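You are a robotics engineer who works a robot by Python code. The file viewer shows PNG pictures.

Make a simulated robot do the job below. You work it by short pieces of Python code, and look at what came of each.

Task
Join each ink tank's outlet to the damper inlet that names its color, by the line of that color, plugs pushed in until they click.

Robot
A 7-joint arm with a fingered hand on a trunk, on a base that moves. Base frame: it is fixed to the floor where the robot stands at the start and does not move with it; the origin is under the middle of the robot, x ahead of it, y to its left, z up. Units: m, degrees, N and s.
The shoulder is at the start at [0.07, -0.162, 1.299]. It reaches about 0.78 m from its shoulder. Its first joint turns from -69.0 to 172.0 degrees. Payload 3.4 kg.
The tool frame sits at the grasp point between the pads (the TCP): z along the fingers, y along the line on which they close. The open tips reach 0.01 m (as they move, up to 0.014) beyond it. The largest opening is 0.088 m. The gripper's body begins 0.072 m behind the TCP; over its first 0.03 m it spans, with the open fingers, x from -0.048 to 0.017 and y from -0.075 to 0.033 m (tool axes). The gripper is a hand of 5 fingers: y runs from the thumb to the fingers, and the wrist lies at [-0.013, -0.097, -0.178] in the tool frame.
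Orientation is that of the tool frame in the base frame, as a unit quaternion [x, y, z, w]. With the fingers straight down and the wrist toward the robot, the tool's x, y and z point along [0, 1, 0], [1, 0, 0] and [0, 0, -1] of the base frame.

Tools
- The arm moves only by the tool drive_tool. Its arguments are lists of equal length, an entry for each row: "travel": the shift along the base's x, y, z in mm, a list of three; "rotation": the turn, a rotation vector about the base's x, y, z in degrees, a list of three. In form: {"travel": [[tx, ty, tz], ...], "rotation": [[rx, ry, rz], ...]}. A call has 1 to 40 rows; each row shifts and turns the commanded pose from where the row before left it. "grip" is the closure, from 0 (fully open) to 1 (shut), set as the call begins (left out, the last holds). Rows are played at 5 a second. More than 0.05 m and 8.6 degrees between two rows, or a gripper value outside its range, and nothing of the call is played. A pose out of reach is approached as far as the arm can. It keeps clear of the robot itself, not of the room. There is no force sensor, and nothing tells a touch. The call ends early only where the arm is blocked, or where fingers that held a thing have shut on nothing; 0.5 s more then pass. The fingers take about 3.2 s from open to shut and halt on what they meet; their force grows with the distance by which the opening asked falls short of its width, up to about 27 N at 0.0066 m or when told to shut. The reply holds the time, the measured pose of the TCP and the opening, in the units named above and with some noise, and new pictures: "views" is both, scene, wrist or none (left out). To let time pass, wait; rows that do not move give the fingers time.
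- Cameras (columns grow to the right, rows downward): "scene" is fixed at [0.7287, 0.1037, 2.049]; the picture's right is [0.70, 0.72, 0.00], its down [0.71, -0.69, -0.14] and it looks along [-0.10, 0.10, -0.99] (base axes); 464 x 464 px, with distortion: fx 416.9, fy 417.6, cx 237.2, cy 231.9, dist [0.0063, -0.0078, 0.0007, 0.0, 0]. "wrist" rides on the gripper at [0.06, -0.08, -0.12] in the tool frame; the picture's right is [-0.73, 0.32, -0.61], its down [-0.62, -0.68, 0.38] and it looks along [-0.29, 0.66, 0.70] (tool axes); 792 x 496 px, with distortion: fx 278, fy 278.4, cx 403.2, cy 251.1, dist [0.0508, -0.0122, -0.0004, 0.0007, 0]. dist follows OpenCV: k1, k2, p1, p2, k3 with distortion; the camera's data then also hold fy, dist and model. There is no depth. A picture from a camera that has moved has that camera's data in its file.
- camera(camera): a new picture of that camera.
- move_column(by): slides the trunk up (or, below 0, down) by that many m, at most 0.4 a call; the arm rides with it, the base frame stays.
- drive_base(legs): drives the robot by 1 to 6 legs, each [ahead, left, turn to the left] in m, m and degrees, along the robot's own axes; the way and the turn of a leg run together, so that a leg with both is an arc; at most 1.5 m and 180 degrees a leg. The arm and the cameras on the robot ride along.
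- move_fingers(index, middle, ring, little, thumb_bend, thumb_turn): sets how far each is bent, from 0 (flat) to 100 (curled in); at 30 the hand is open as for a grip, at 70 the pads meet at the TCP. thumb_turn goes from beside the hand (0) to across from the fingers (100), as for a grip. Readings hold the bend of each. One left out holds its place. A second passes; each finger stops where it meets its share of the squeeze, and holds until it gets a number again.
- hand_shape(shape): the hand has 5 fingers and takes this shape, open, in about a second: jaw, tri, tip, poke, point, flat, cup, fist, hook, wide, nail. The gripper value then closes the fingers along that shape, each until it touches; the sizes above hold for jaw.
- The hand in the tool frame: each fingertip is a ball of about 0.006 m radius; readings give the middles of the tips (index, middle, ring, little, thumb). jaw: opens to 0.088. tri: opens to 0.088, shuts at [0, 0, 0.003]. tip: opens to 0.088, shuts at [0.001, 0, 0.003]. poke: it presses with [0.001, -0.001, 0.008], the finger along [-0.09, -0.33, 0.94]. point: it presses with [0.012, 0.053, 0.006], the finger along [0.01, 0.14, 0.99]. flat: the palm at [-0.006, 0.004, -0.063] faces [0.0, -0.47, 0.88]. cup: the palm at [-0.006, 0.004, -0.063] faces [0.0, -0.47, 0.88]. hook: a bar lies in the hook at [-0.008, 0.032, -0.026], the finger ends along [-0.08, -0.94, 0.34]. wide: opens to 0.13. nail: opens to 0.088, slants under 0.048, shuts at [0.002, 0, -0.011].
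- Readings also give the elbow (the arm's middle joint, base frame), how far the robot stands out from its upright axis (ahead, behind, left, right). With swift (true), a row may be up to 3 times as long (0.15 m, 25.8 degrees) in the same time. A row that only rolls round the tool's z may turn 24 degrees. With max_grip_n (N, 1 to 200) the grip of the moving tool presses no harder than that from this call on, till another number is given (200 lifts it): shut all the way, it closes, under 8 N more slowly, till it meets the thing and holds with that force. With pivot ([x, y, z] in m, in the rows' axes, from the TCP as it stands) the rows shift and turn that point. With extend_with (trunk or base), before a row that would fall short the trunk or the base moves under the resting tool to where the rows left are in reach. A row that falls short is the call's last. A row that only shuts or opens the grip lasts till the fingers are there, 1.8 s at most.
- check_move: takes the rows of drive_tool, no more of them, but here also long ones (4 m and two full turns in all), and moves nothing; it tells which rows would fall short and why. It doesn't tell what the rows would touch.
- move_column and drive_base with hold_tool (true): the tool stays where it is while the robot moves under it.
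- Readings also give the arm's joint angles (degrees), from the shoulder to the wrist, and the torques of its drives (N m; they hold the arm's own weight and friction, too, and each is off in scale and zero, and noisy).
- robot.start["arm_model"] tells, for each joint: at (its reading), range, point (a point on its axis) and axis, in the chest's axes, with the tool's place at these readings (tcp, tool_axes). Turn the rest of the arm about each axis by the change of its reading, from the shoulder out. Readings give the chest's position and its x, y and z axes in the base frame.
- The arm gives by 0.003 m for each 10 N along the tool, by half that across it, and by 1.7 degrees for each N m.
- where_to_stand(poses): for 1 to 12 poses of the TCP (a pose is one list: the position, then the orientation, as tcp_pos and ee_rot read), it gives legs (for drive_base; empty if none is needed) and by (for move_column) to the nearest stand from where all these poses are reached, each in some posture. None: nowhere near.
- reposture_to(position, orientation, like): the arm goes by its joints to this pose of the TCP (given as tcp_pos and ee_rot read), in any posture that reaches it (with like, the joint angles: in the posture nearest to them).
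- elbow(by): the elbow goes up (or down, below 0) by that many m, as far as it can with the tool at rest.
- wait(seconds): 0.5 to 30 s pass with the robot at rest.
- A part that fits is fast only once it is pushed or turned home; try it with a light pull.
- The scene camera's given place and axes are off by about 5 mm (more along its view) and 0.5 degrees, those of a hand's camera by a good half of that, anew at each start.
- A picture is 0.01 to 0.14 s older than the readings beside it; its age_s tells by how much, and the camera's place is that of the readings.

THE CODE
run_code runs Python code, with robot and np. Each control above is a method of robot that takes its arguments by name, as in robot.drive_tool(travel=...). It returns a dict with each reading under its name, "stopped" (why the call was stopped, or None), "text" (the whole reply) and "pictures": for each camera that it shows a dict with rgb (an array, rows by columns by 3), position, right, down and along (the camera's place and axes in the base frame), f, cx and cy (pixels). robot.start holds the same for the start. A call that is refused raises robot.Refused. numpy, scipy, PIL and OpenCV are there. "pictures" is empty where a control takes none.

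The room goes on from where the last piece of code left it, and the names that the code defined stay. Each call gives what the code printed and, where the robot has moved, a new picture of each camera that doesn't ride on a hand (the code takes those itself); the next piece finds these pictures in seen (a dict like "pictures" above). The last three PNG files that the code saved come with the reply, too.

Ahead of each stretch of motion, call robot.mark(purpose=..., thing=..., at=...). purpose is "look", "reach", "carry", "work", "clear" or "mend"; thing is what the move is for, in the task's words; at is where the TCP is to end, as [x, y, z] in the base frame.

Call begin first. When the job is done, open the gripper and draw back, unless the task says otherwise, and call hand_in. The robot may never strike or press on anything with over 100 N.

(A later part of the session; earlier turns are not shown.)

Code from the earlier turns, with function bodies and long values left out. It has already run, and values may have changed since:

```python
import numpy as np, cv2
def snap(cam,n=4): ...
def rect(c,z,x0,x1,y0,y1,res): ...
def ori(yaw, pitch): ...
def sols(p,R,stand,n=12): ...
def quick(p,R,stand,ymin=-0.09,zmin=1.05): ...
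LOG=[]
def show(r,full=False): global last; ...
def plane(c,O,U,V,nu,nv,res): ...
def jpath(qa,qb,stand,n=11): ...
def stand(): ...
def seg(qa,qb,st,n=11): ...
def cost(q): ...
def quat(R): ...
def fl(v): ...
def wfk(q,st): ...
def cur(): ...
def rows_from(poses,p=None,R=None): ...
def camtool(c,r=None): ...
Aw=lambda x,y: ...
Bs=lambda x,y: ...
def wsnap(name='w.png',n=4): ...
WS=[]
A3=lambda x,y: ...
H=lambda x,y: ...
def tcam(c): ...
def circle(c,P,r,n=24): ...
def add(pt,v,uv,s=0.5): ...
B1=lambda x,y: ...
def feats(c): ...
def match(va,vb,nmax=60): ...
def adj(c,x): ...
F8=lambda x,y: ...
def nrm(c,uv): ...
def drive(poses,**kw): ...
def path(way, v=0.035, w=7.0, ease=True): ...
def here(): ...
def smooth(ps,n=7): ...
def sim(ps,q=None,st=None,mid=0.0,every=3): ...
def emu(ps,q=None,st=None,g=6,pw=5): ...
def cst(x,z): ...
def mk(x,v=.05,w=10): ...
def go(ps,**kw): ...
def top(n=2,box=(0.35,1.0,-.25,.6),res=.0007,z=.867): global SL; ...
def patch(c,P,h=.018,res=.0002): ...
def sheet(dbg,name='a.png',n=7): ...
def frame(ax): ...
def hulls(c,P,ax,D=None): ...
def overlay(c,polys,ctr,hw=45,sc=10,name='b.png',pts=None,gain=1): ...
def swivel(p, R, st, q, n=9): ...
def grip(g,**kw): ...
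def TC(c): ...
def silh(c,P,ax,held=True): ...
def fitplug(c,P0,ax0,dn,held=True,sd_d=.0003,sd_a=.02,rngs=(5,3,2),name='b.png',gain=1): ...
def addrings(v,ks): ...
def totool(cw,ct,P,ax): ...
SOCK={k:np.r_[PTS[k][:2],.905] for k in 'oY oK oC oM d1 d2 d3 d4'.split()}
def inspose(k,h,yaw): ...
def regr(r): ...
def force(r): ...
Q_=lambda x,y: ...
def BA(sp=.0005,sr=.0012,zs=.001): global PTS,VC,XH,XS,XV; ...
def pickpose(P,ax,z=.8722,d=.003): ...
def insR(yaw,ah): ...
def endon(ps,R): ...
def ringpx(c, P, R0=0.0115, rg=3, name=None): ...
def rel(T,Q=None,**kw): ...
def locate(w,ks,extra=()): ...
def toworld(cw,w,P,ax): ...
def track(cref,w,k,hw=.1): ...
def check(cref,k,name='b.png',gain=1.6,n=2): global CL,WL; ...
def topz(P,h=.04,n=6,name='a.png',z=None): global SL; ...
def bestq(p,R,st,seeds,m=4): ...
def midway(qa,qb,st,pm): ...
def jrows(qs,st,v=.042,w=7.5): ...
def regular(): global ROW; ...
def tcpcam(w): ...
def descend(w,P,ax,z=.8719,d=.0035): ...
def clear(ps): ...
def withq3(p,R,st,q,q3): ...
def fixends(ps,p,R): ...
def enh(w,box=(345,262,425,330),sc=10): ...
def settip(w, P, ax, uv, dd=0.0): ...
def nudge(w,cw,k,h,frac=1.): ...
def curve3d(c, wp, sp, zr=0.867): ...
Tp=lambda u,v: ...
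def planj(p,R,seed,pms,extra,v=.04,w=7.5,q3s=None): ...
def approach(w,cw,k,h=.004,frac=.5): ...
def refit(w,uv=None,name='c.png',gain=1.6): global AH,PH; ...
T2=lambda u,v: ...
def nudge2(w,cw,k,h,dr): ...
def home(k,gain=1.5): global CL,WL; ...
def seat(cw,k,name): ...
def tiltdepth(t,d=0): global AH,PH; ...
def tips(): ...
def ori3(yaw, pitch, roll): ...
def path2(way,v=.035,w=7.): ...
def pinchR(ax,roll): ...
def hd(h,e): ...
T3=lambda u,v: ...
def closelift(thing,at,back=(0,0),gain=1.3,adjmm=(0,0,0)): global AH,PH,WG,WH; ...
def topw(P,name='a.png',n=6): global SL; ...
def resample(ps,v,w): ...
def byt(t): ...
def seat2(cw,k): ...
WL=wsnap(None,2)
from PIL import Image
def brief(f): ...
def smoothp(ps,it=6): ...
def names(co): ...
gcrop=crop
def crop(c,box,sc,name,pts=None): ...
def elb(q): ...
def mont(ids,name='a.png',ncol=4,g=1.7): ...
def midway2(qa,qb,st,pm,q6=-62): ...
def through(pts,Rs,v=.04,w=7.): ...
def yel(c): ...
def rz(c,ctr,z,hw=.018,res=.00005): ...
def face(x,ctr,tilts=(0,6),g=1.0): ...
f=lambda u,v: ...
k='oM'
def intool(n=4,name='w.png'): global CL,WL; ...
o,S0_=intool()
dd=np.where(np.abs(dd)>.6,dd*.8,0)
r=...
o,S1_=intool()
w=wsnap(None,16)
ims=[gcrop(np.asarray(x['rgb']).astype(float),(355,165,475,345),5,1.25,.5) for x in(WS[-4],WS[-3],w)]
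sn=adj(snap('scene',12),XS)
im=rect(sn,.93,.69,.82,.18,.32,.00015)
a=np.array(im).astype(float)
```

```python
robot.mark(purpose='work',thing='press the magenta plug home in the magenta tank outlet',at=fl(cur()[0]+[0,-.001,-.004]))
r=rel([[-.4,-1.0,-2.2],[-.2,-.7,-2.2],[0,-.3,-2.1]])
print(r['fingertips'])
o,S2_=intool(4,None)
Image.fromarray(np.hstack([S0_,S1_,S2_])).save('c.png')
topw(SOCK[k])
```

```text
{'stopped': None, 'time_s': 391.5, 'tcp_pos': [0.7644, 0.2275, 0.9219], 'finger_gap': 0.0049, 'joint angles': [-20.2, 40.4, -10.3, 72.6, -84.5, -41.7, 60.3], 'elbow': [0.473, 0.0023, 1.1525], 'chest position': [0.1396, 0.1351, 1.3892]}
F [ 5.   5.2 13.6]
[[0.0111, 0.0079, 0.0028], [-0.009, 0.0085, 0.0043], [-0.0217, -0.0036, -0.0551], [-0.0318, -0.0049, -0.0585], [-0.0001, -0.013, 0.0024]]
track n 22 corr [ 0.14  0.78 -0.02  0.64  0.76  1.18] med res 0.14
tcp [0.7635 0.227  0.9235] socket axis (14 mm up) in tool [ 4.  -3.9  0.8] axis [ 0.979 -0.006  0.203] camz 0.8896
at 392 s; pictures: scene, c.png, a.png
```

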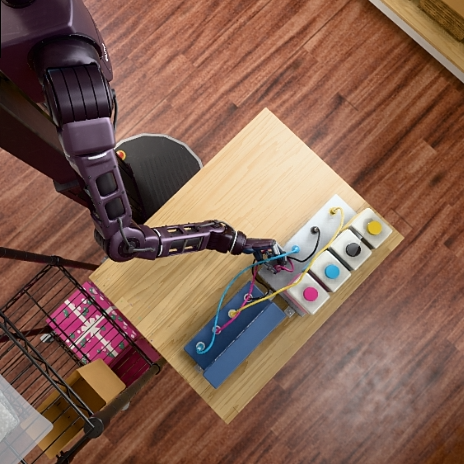

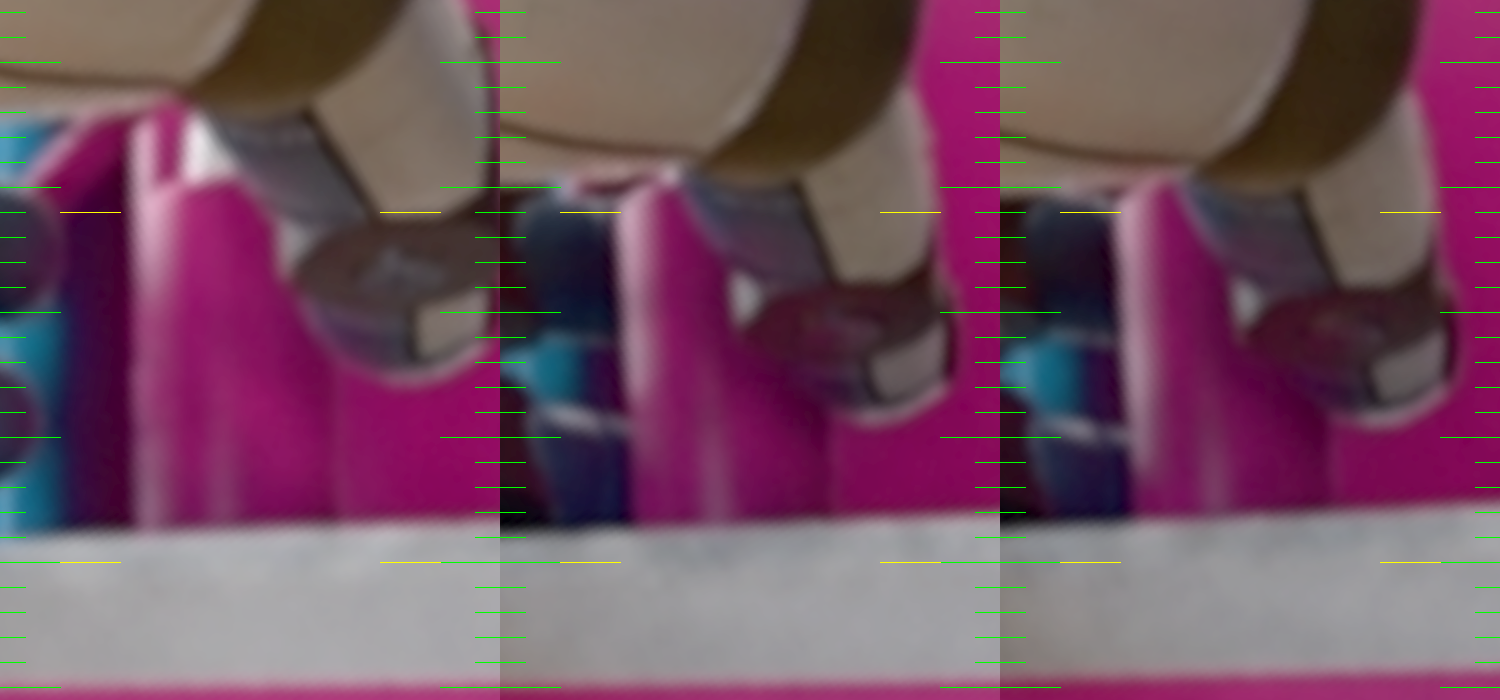

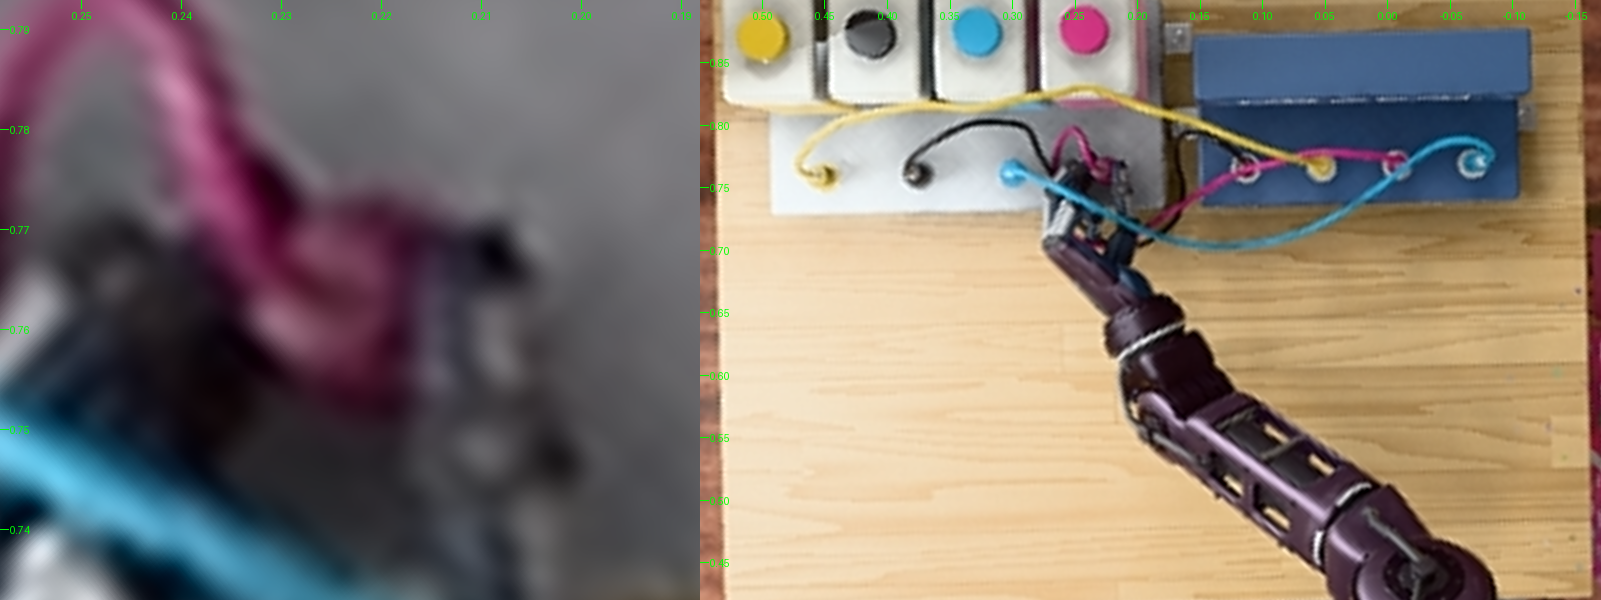

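```python
for e_ in LOG:
    t=e_['time_s']
    if t<25 or 306<t<322 or t>387 or 196<t<200:print(t,e_['finger_gap'],e_['fingertips'][0],e_['fingertips'][1],e_['fingertips'][4],e_.get('bend'))
ims=[gcrop(np.asarray(x['rgb']).astype(float),(355,175,485,345),5,1.2,.55) for x in(WS[153],WS[-3],WS[-1])]
Image.fromarray(np.hstack(ims)).save('b.png')
```

```text
2.5 0.0875 [0.0059, 0.0485, 0.0014] [-0.0092, 0.0496, 0.0026] [-0.0002, -0.0499, 0.0016] [30.0, 30.0, 30.0, 30.0, 30.0, 97.0]
3.9 0.0875 [0.0059, 0.0485, 0.0014] [-0.0092, 0.0496, 0.0026] [-0.0002, -0.0499, 0.0016] [30.0, 30.0, 30.0, 30.0, 30.0, 97.0]
11.9 0.0876 [0.0059, 0.0485, 0.0014] [-0.0092, 0.0496, 0.0026] [-0.0002, -0.0499, 0.0016] [30.0, 30.0, 30.0, 30.0, 30.0, 97.0]
12.8 0.0864 [0.0072, 0.0491, 0.0014] [-0.0068, 0.0501, 0.003] [-0.0002, -0.0499, 0.0016] [31.0, 30.0, 93.0, 93.0, 30.0, 97.0]
14.3 0.0436 [0.0067, 0.0285, 0.0019] [-0.0072, 0.028, 0.0027] [0.0002, -0.0279, 0.0019] [50.0, 50.0, 95.0, 96.0, 50.0, 100.0]
15.9 0.044 [0.0067, 0.0285, 0.0019] [-0.0072, 0.028, 0.0027] [0.0002, -0.0279, 0.0019] [50.0, 50.0, 95.0, 96.0, 50.0, 100.0]
17.1 0.044 [0.0067, 0.0285, 0.0019] [-0.0072, 0.028, 0.0027] [0.0002, -0.0279, 0.0019] [50.0, 50.0, 95.0, 96.0, 50.0, 100.0]
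17.9 0.044 [0.0067, 0.0285, 0.0019] [-0.0072, 0.028, 0.0027] [0.0002, -0.0279, 0.0019] [50.0, 50.0, 95.0, 96.0, 50.0, 100.0]
20.3 0.0109 [0.0084, 0.0099, 0.0043] [-0.0066, 0.0115, 0.0031] [0.0009, -0.012, 0.0021] [66.0, 66.0, 98.0, 99.0, 63.0, 100.0]
22.9 0.0103 [0.0068, 0.0098, 0.0032] [-0.0066, 0.0115, 0.0031] [0.0013, -0.0131, 0.0011] [66.0, 66.0, 100.0, 100.0, 64.0, 100.0]
196.1 0.007 [0.0087, 0.0087, 0.0037] [-0.0053, 0.0117, 0.0044] [-0.0044, -0.0117, 0.002] [66.0, 64.0, 100.0, 100.0, 65.0, 100.0]
196.8 0.0066 [0.0087, 0.0087, 0.0037] [-0.0061, 0.0111, 0.0026] [0.0003, -0.0127, 0.0033] [66.0, 66.0, 100.0, 100.0, 65.0, 100.0]
197.5 0.0049 [0.0096, 0.007, 0.0029] [-0.0091, 0.0092, 0.0032] [0.0022, -0.0133, 0.0025] [68.0, 68.0, 100.0, 100.0, 65.0, 100.0]
198.8 0.0056 [0.0038, 0.008, 0.0036] [-0.0052, 0.0084, 0.0017] [-0.0023, -0.013, 0.0027] [68.0, 68.0, 100.0, 100.0, 65.0, 100.0]
199.7 0.0057 [0.0038, 0.008, 0.0036] [-0.006, 0.0089, 0.0019] [0.0007, -0.013, 0.0041] [68.0, 69.0, 100.0, 100.0, 65.0, 100.0]
306.4 0.0265 [0.0073, 0.0167, 0.0029] [-0.0084, 0.018, 0.0026] [0.0003, -0.02, 0.002] [60.0, 59.0, 95.0, 96.0, 57.0, 100.0]
307.9 0.0259 [0.0065, 0.0176, 0.0039] [-0.0082, 0.019, 0.0034] [0.0003, -0.02, 0.002] [58.0, 59.0, 95.0, 96.0, 57.0, 100.0]
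308.7 0.0085 [0.008, 0.0104, 0.0042] [-0.0073, 0.0118, 0.0043] [-0.0003, -0.0153, 0.0033] [65.0, 64.0, 95.0, 96.0, 64.0, 100.0]
309.7 0.0084 [0.0074, 0.0095, 0.0046] [-0.0075, 0.0095, 0.0033] [0.0002, -0.0129, 0.0018] [66.0, 68.0, 98.0, 99.0, 63.0, 100.0]
310.6 0.0069 [0.0086, 0.0073, 0.0044] [-0.0075, 0.0095, 0.0033] [-0.002, -0.0133, 0.0026] [67.0, 68.0, 100.0, 100.0, 63.0, 100.0]
311.7 0.0051 [0.011, 0.006, 0.0032] [-0.0108, 0.0078, 0.003] [-0.0038, -0.0143, 0.0017] [68.0, 68.0, 100.0, 100.0, 64.0, 100.0]
313.5 0.0051 [0.0007, 0.0069, 0.0034] [-0.0123, 0.0054, 0.0025] [0.0001, -0.0141, 0.0028] [68.0, 70.0, 100.0, 100.0, 65.0, 100.0]
314.5 0.0051 [0.0007, 0.0069, 0.0034] [-0.0125, 0.0061, 0.0018] [-0.002, -0.0142, 0.0038] [67.0, 70.0, 100.0, 100.0, 65.0, 100.0]
315.2 0.0051 [0.0007, 0.0069, 0.0034] [-0.0125, 0.0061, 0.0018] [-0.002, -0.0142, 0.0038] [67.0, 70.0, 100.0, 100.0, 65.0, 100.0]
316.5 0.0267 [0.0079, 0.0189, 0.0029] [-0.0071, 0.0204, 0.0027] [-0.0002, -0.0202, 0.0026] [57.0, 58.0, 95.0, 97.0, 58.0, 100.0]
318.0 0.0278 [0.0079, 0.0189, 0.0029] [-0.0067, 0.0192, 0.0025] [-0.0002, -0.0202, 0.0026] [58.0, 59.0, 95.0, 96.0, 58.0, 100.0]
320.4 0.0336 [0.0071, 0.0237, 0.002] [-0.007, 0.0216, 0.0023] [-0.0004, -0.0228, 0.0016] [54.0, 56.0, 95.0, 96.0, 55.0, 100.0]
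321.7 0.0541 [0.0065, 0.0454, 0.0032] [-0.0082, 0.0023, -0.0068] [-0.0004, -0.0228, 0.0016] [35.0, 75.0, 95.0, 96.0, 55.0, 100.0]
387.8 0.0253 [0.007, 0.0178, 0.0023] [-0.0068, 0.0181, 0.0031] [0.0008, -0.019, 0.0021] [59.0, 59.0, 95.0, 96.0, 58.0, 100.0]
388.8 0.0253 [0.007, 0.0178, 0.0023] [-0.0068, 0.0181, 0.0031] [0.0008, -0.019, 0.0021] [59.0, 59.0, 95.0, 96.0, 58.0, 100.0]
390.4 0.0056 [0.0111, 0.0079, 0.0028] [-0.0056, 0.009, 0.0032] [0.0018, -0.0132, 0.002] [67.0, 68.0, 98.0, 99.0, 63.0, 100.0]
391.5 0.0049 [0.0111, 0.0079, 0.0028] [-0.009, 0.0085, 0.0043] [-0.0001, -0.013, 0.0024] [67.0, 68.0, 100.0, 100.0, 63.0, 100.0]
at 392 s; pictures: b.png
```

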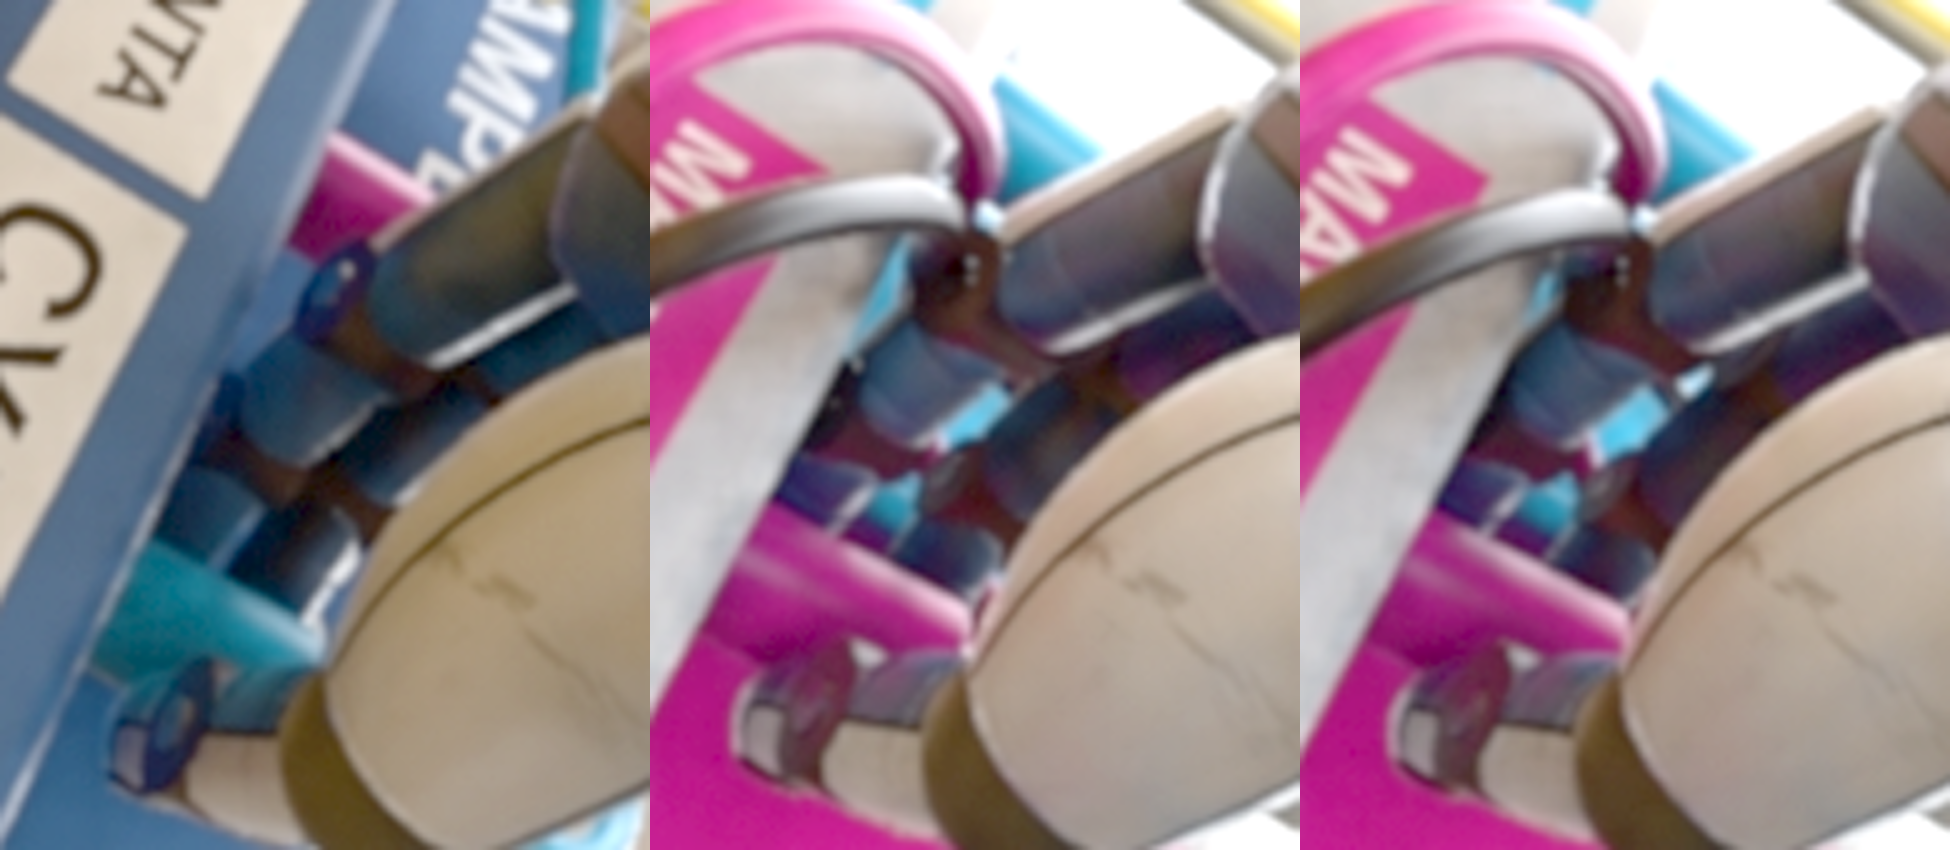

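```python
robot.mark(purpose='mend',thing='grip the magenta plug anew, clear of the rack',at=[.7625,.2245,.9242])
r=rel([[.6,1.6,6.8],[0,0,.3],[0,0,0],[0,0,0]],[[0,0,0],[1,.4,0],[2.2,.7,0],[2.0,.5,0]],grip=.80,max_grip_n=15)
print(r['fingertips'])
```

```text
{'stopped': None, 'time_s': 392.8, 'tcp_pos': [0.7634, 0.2252, 0.923], 'finger_gap': 0.0207, 'joint angles': [-21.4, 41.0, -10.1, 73.5, -85.9, -42.2, 66.6], 'elbow': [0.4711, -0.0025, 1.1599], 'chest position': [0.1422, 0.1336, 1.3869]}
F [-0.1 -0.5 -0.1]
[[0.0071, 0.0158, 0.0036], [-0.0064, 0.0155, 0.0031], [-0.0204, -0.0061, -0.0462], [-0.0316, -0.0069, -0.0536], [-0.0002, -0.0156, 0.0022]]
at 393 s; pictures: scene
```

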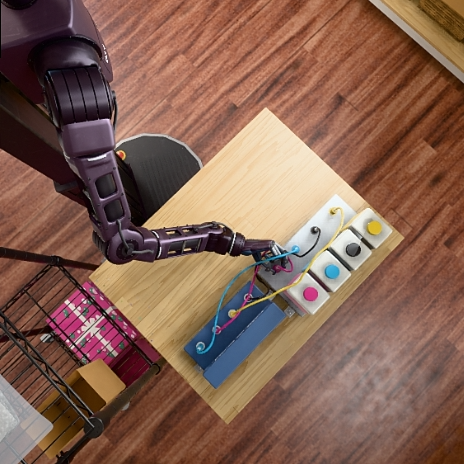

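```python
o,S3_=intool(6)
Image.fromarray(np.hstack([S0_,S2_,S3_])).save('c.png')
topw(SOCK[k])
```

```text
track n 22 corr [ 0.52  0.76 -0.62 -0.61 -0.24  0.59] med res 0.28
tcp [0.7635 0.2257 0.9244] socket axis (14 mm up) in tool [ 4.6 -3.   0.9] axis [ 0.966 -0.084  0.245] camz 0.8899
at 393 s; pictures: w.png, c.png, a.png
```

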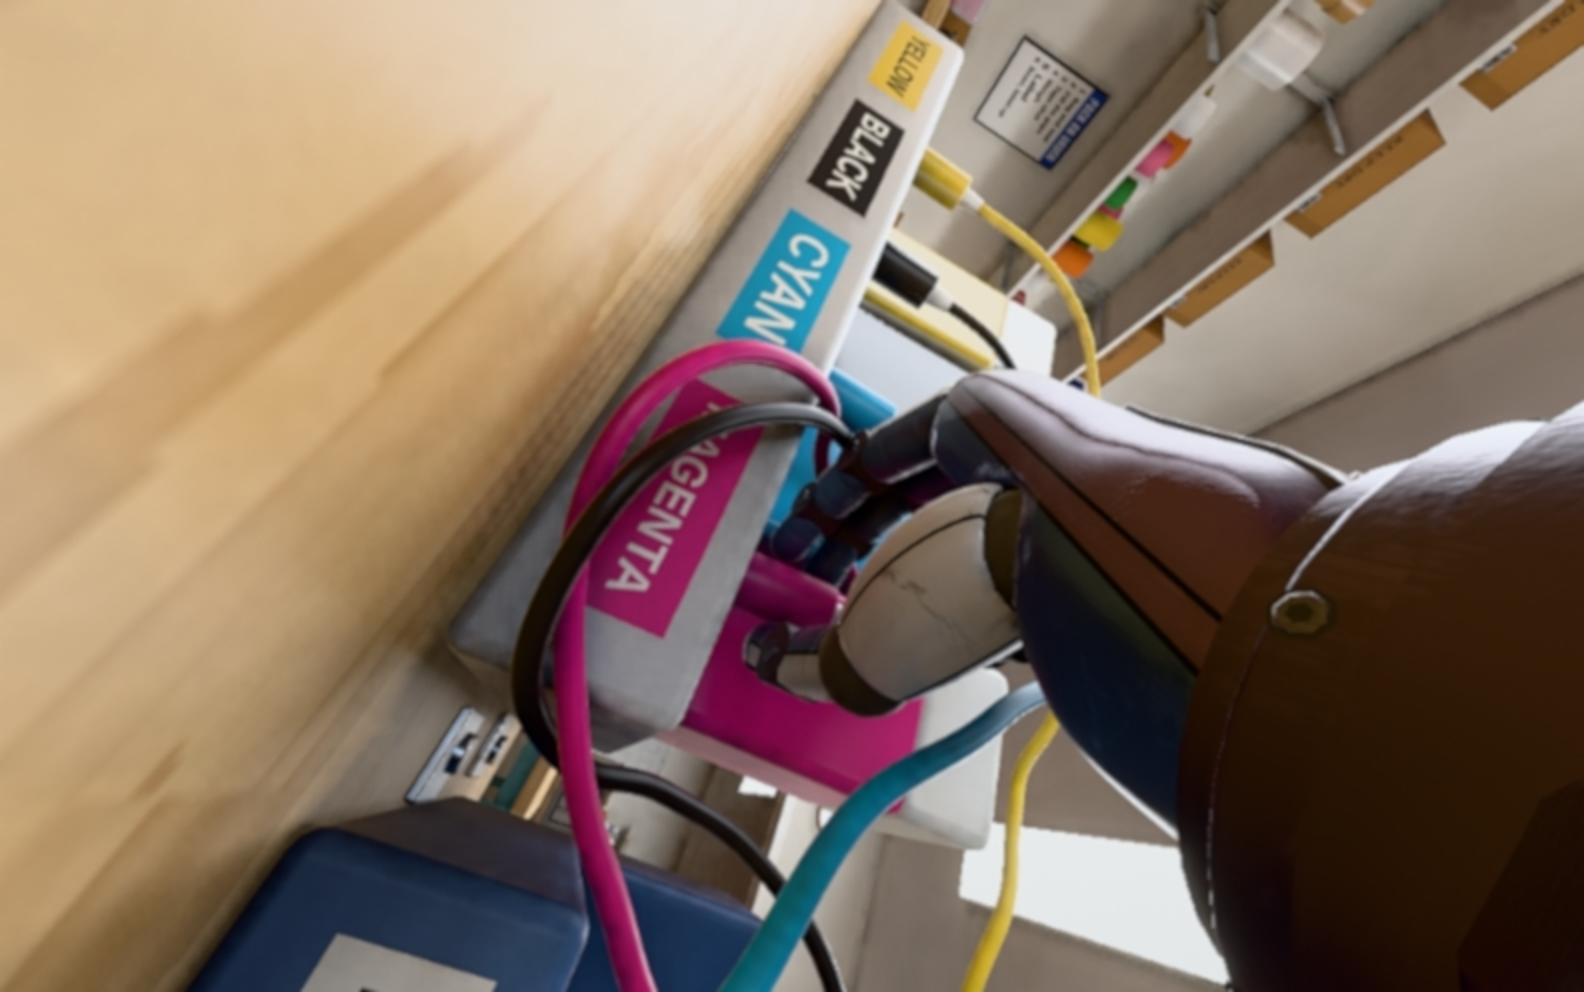

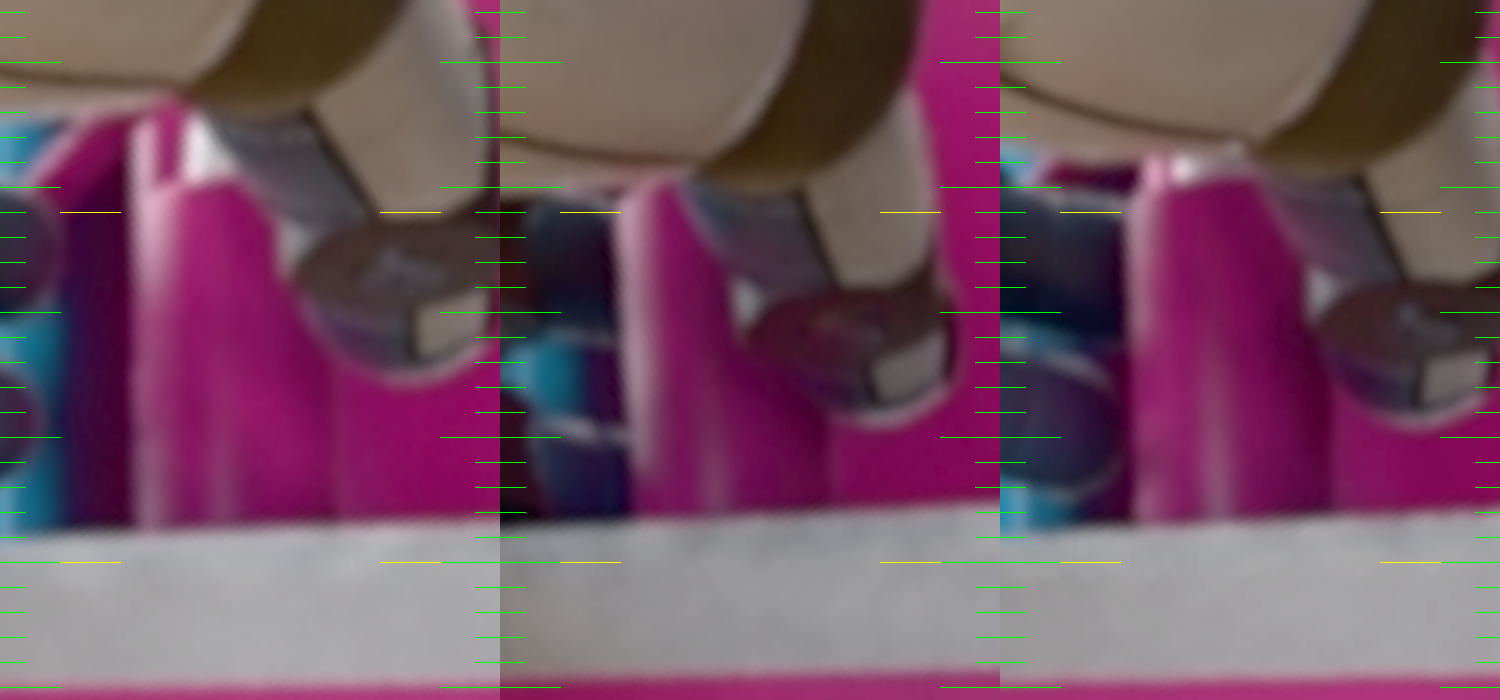

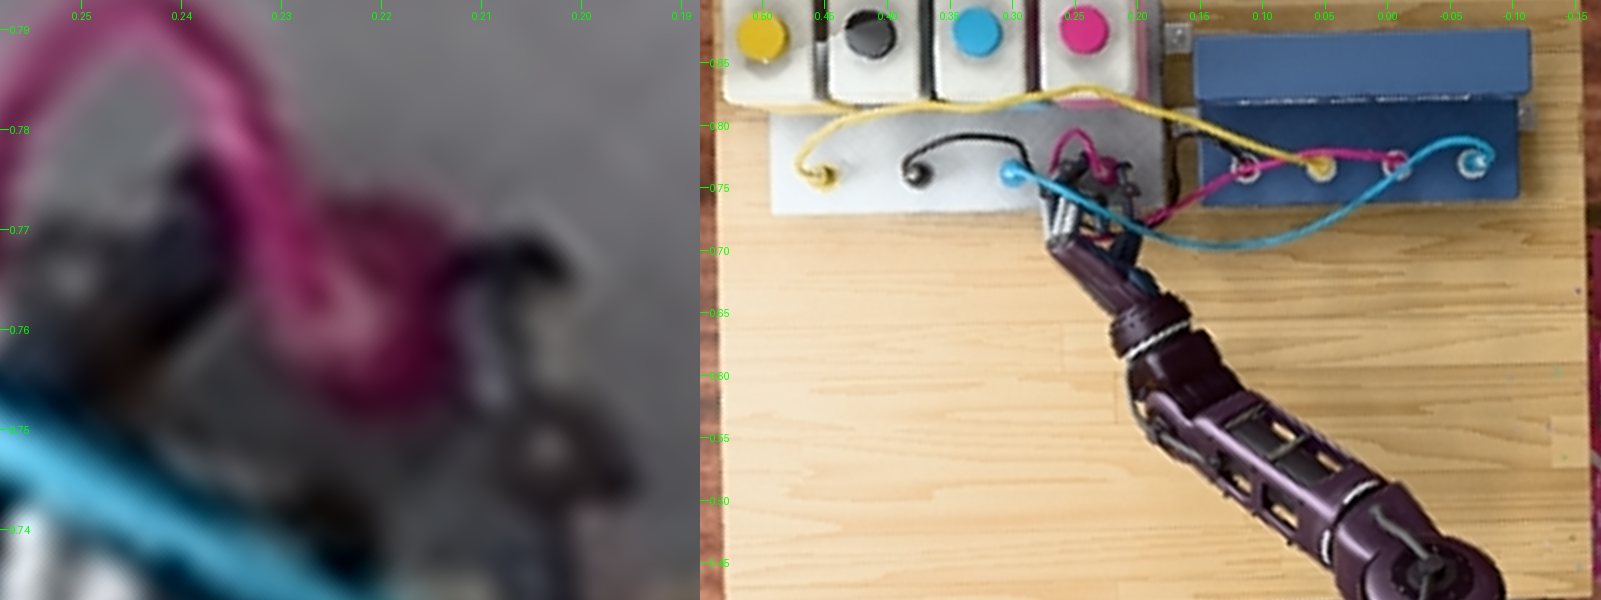

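```python
r=rel([[-.8,-1.0,0]],grip=1.0,max_grip_n=15)
if r['finger_gap']>.013:r=grip(1.0)
print(r['fingertips'],force(r)[1].round(1))
```

```text
{'stopped': None, 'time_s': 393.7, 'tcp_pos': [0.7635, 0.2245, 0.9246], 'finger_gap': 0.0131, 'joint angles': [-21.6, 41.0, -10.0, 73.8, -85.8, -42.3, 66.5], 'elbow': [0.4752, -0.0031, 1.1564], 'chest position': [0.1425, 0.1346, 1.3873]}
F [-0.8  0.1  1. ]
{'stopped': None, 'time_s': 394.5, 'tcp_pos': [0.7637, 0.224, 0.9247], 'finger_gap': 0.0091, 'joint angles': [-21.7, 41.0, -10.0, 73.8, -85.8, -42.3, 66.5], 'elbow': [0.4736, -0.004, 1.1558], 'chest position': [0.1426, 0.1342, 1.3873]}
[[0.0072, 0.0083, 0.0025], [-0.0056, 0.009, 0.0031], [-0.0214, -0.0051, -0.0505], [-0.0303, -0.0057, -0.0574], [0.0001, -0.0128, 0.0022]] [1.09, 8.3, 3.15, 2.68, -0.26, -0.34, -0.01]
[[0.0072, 0.0083, 0.0025], [-0.0056, 0.009, 0.0031], [-0.0214, -0.0051, -0.0505], [-0.0303, -0.0057, -0.0574], [0.0001, -0.0128, 0.0022]] [-0.1 -0.5  1.1]
at 395 s; pictures: scene
```

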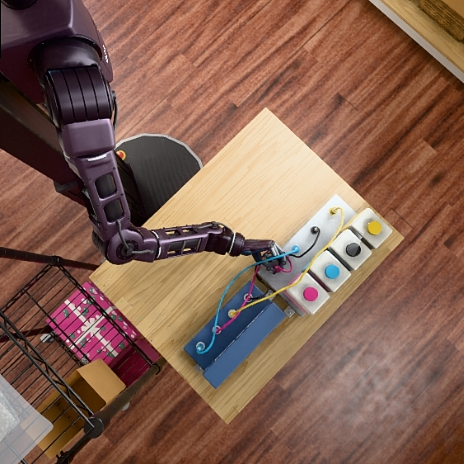

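```python
o,S4_=intool(6,None)
Image.fromarray(np.hstack([S0_,S3_,S4_])).save('c.png')
Image.fromarray(gcrop(np.asarray(WL['rgb']).astype(float),(355,175,485,345),5,1.2,.55)).save('b.png')
topw(SOCK[k])
```

```text
track n 25 corr [ 0.05 -0.42 -1.15 -0.73  0.38  0.65] med res 0.19
tcp [0.7631 0.2249 0.9249] socket axis (14 mm up) in tool [ 5.1 -2.2  1.4] axis [ 0.966 -0.081  0.245] camz 0.8906
at 395 s; pictures: c.png, b.png, a.png
```

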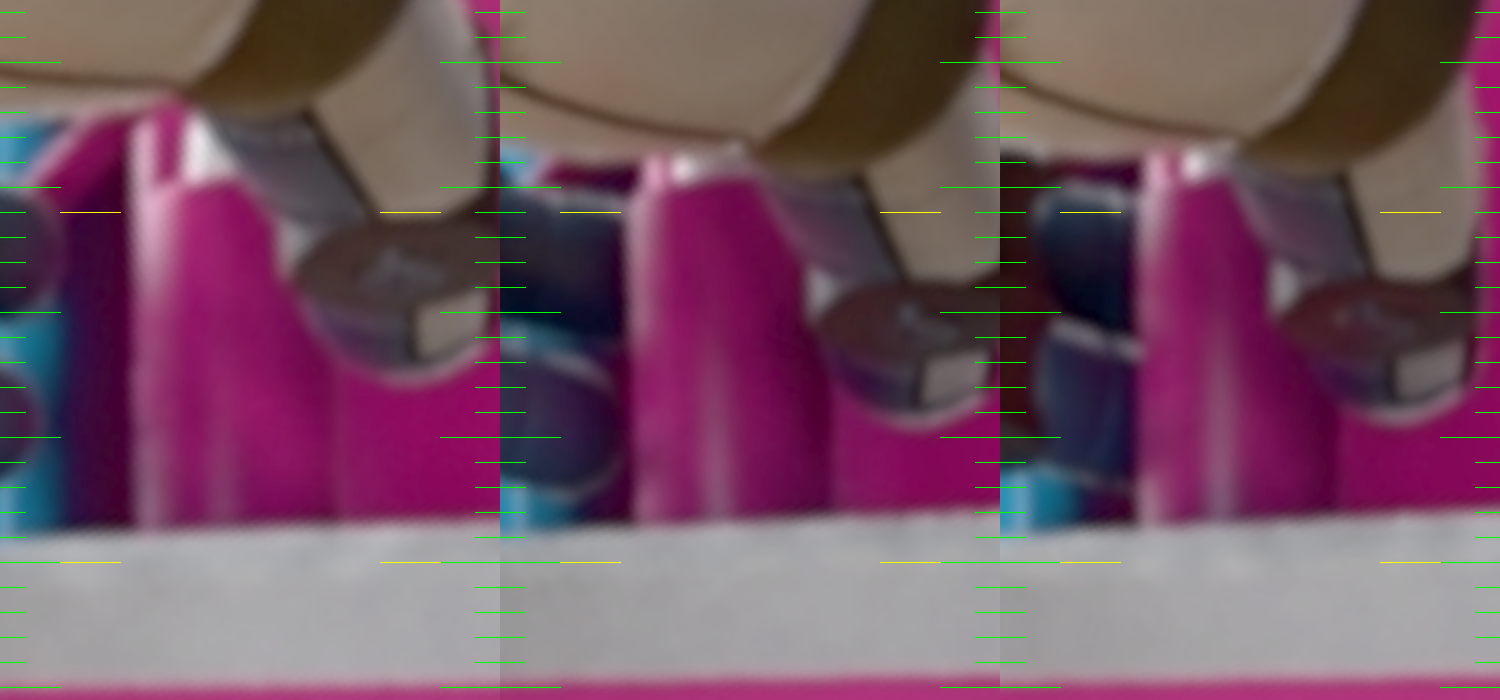

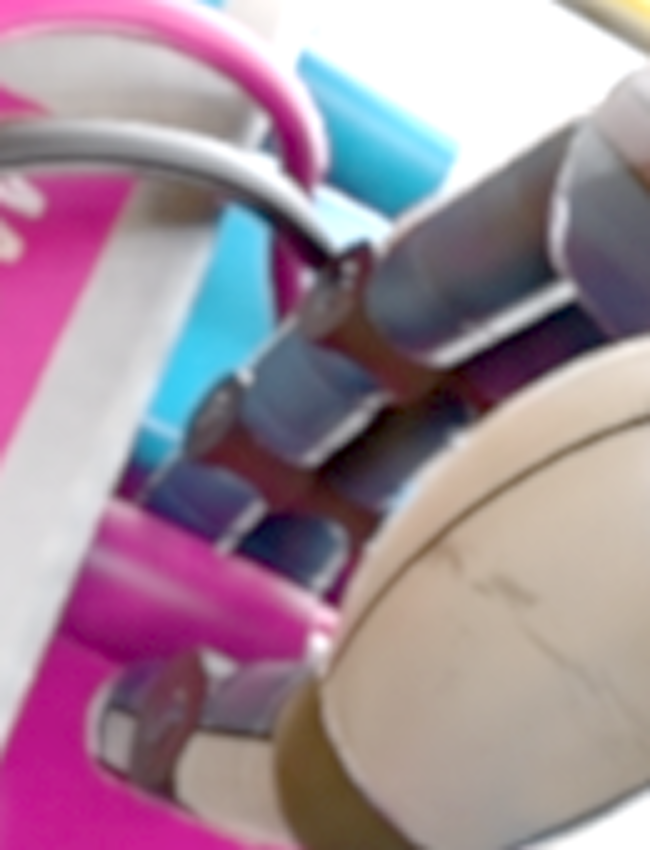

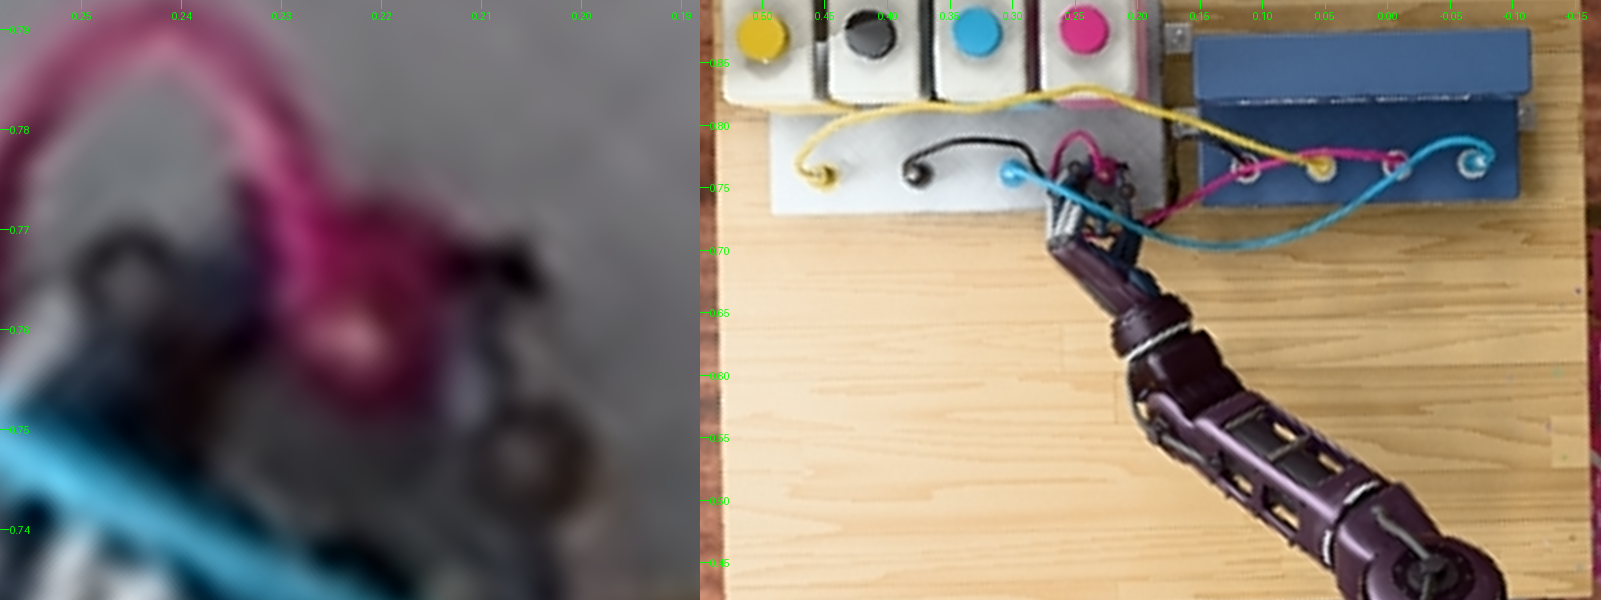

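```python
robot.mark(purpose='work',thing='press the magenta plug home in the magenta tank outlet',at=fl(cur()[0]+[0,0,-.005]))
r=rel([[1.0,0,-2.6],[.6,0,-2.6],[.5,0,-2.4]])
print(r['fingertips'])
o,S5_=intool(3,None)
Image.fromarray(np.hstack([S0_,S4_,S5_])).save('c.png')
topw(SOCK[k],n=3)
```

```text
{'stopped': None, 'time_s': 395.5, 'tcp_pos': [0.7641, 0.225, 0.9208], 'finger_gap': 0.0071, 'joint angles': [-20.1, 40.7, -11.1, 71.0, -87.8, -42.6, 69.0], 'elbow': [0.4744, 0.0035, 1.1539], 'chest position': [0.1404, 0.1338, 1.3879]}
F [-0.4  1.5 10.1]
[[0.0074, 0.0093, 0.0043], [-0.0072, 0.0084, 0.0041], [-0.0209, -0.0061, -0.0541], [-0.0312, -0.005, -0.0582], [-0.0027, -0.012, 0.0017]]
track n 25 corr [ 0.63  0.29  0.32 -0.25 -0.94 -0.71] med res 0.18
tcp [0.7644 0.2259 0.921 ] socket axis (14 mm up) in tool [ 1.5 -3.1 -0.7] axis [ 0.967 -0.088  0.239] camz 0.8854
at 396 s; pictures: scene, c.png, a.png
```

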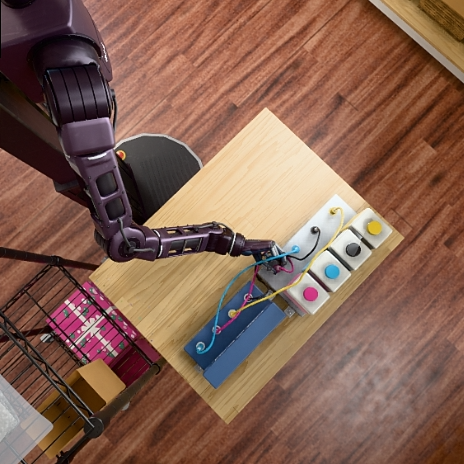

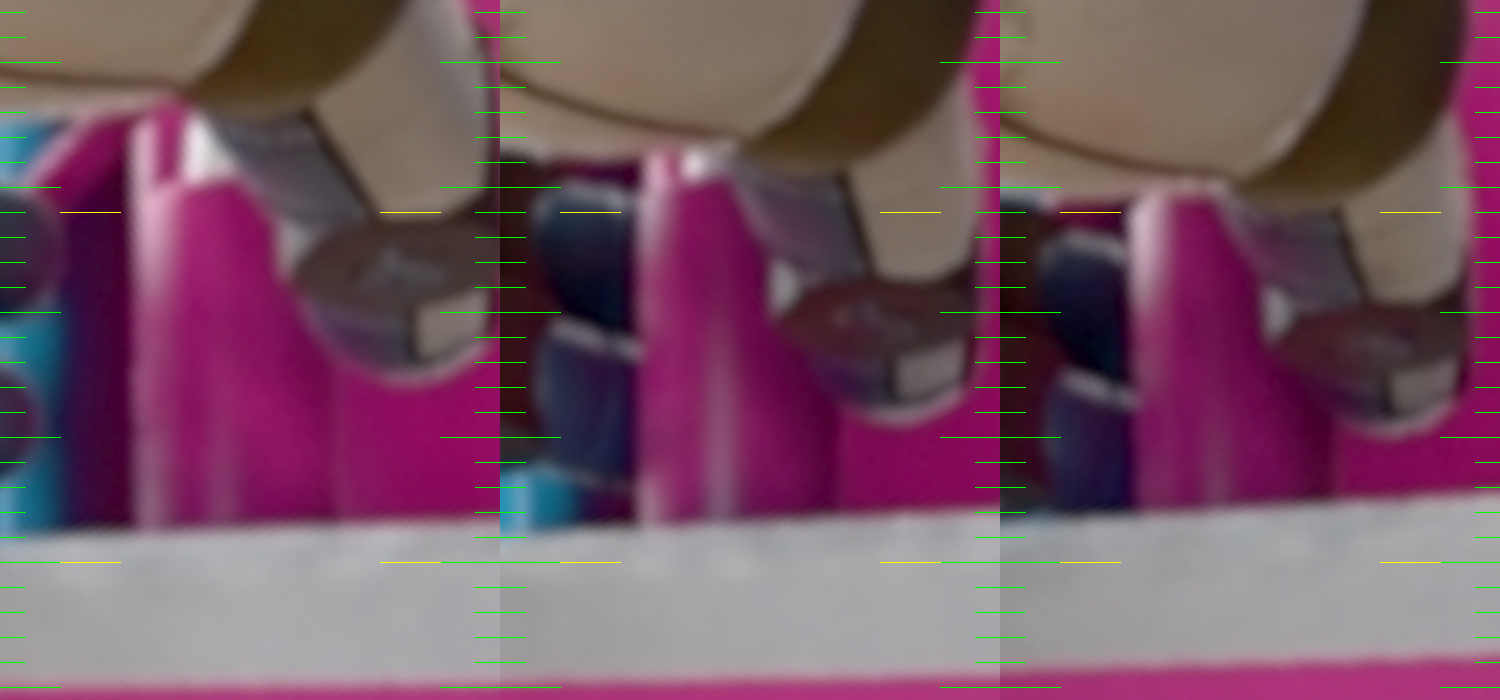

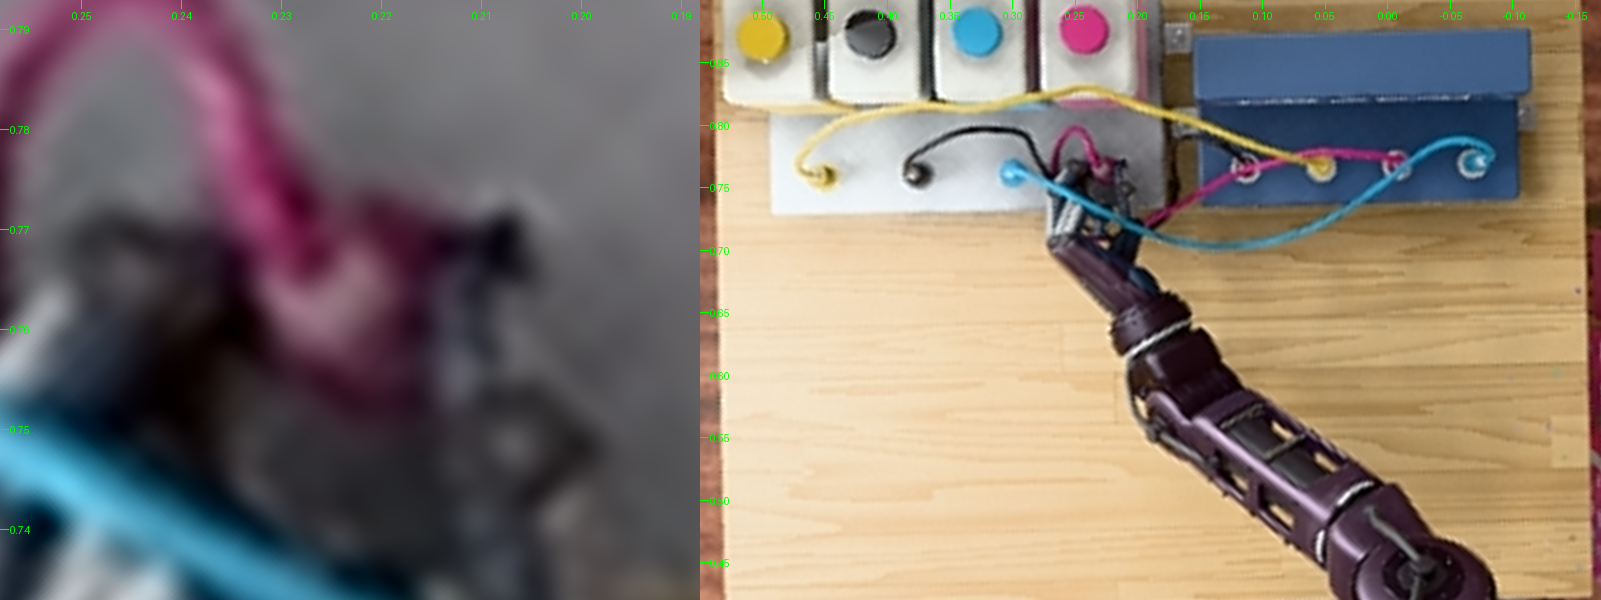

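```python
r=rel([[0,-.6,-2.7],[.2,-.4,-2.6]],[[0,.35,0],[0,.35,0]])
print(r['fingertips'])
o,S6_=intool(4,None)
Image.fromarray(np.hstack([S4_,S5_,S6_])).save('c.png')
Image.fromarray(gcrop(np.asarray(WL['rgb']).astype(float),(355,175,485,345),5,1.2,.55)).save('b.png')
topw(SOCK[k],n=3)
```

```text
{'stopped': None, 'time_s': 396.2, 'tcp_pos': [0.7664, 0.2236, 0.9164], 'finger_gap': 0.0053, 'joint angles': [-19.5, 40.7, -11.5, 70.0, -87.9, -42.1, 69.9], 'elbow': [0.4725, 0.0034, 1.1541], 'chest position': [0.1418, 0.1339, 1.3874]}
F [ 3.3 -0.8 11.1]
[[0.0062, 0.0084, 0.004], [-0.0087, 0.0056, 0.0031], [-0.0205, -0.0055, -0.0552], [-0.0311, -0.0031, -0.0589], [-0.0043, -0.0098, 0.0013]]
track n 19 corr [ 0.35 -0.87 -0.94 -1.42  0.06  0.73] med res 0.29
tcp [0.7669 0.2241 0.9163] socket axis (14 mm up) in tool [-2.2 -1.2 -4.5] axis [ 0.964 -0.086  0.251] camz 0.8825
at 396 s; pictures: scene, c.png, b.png, a.png
```

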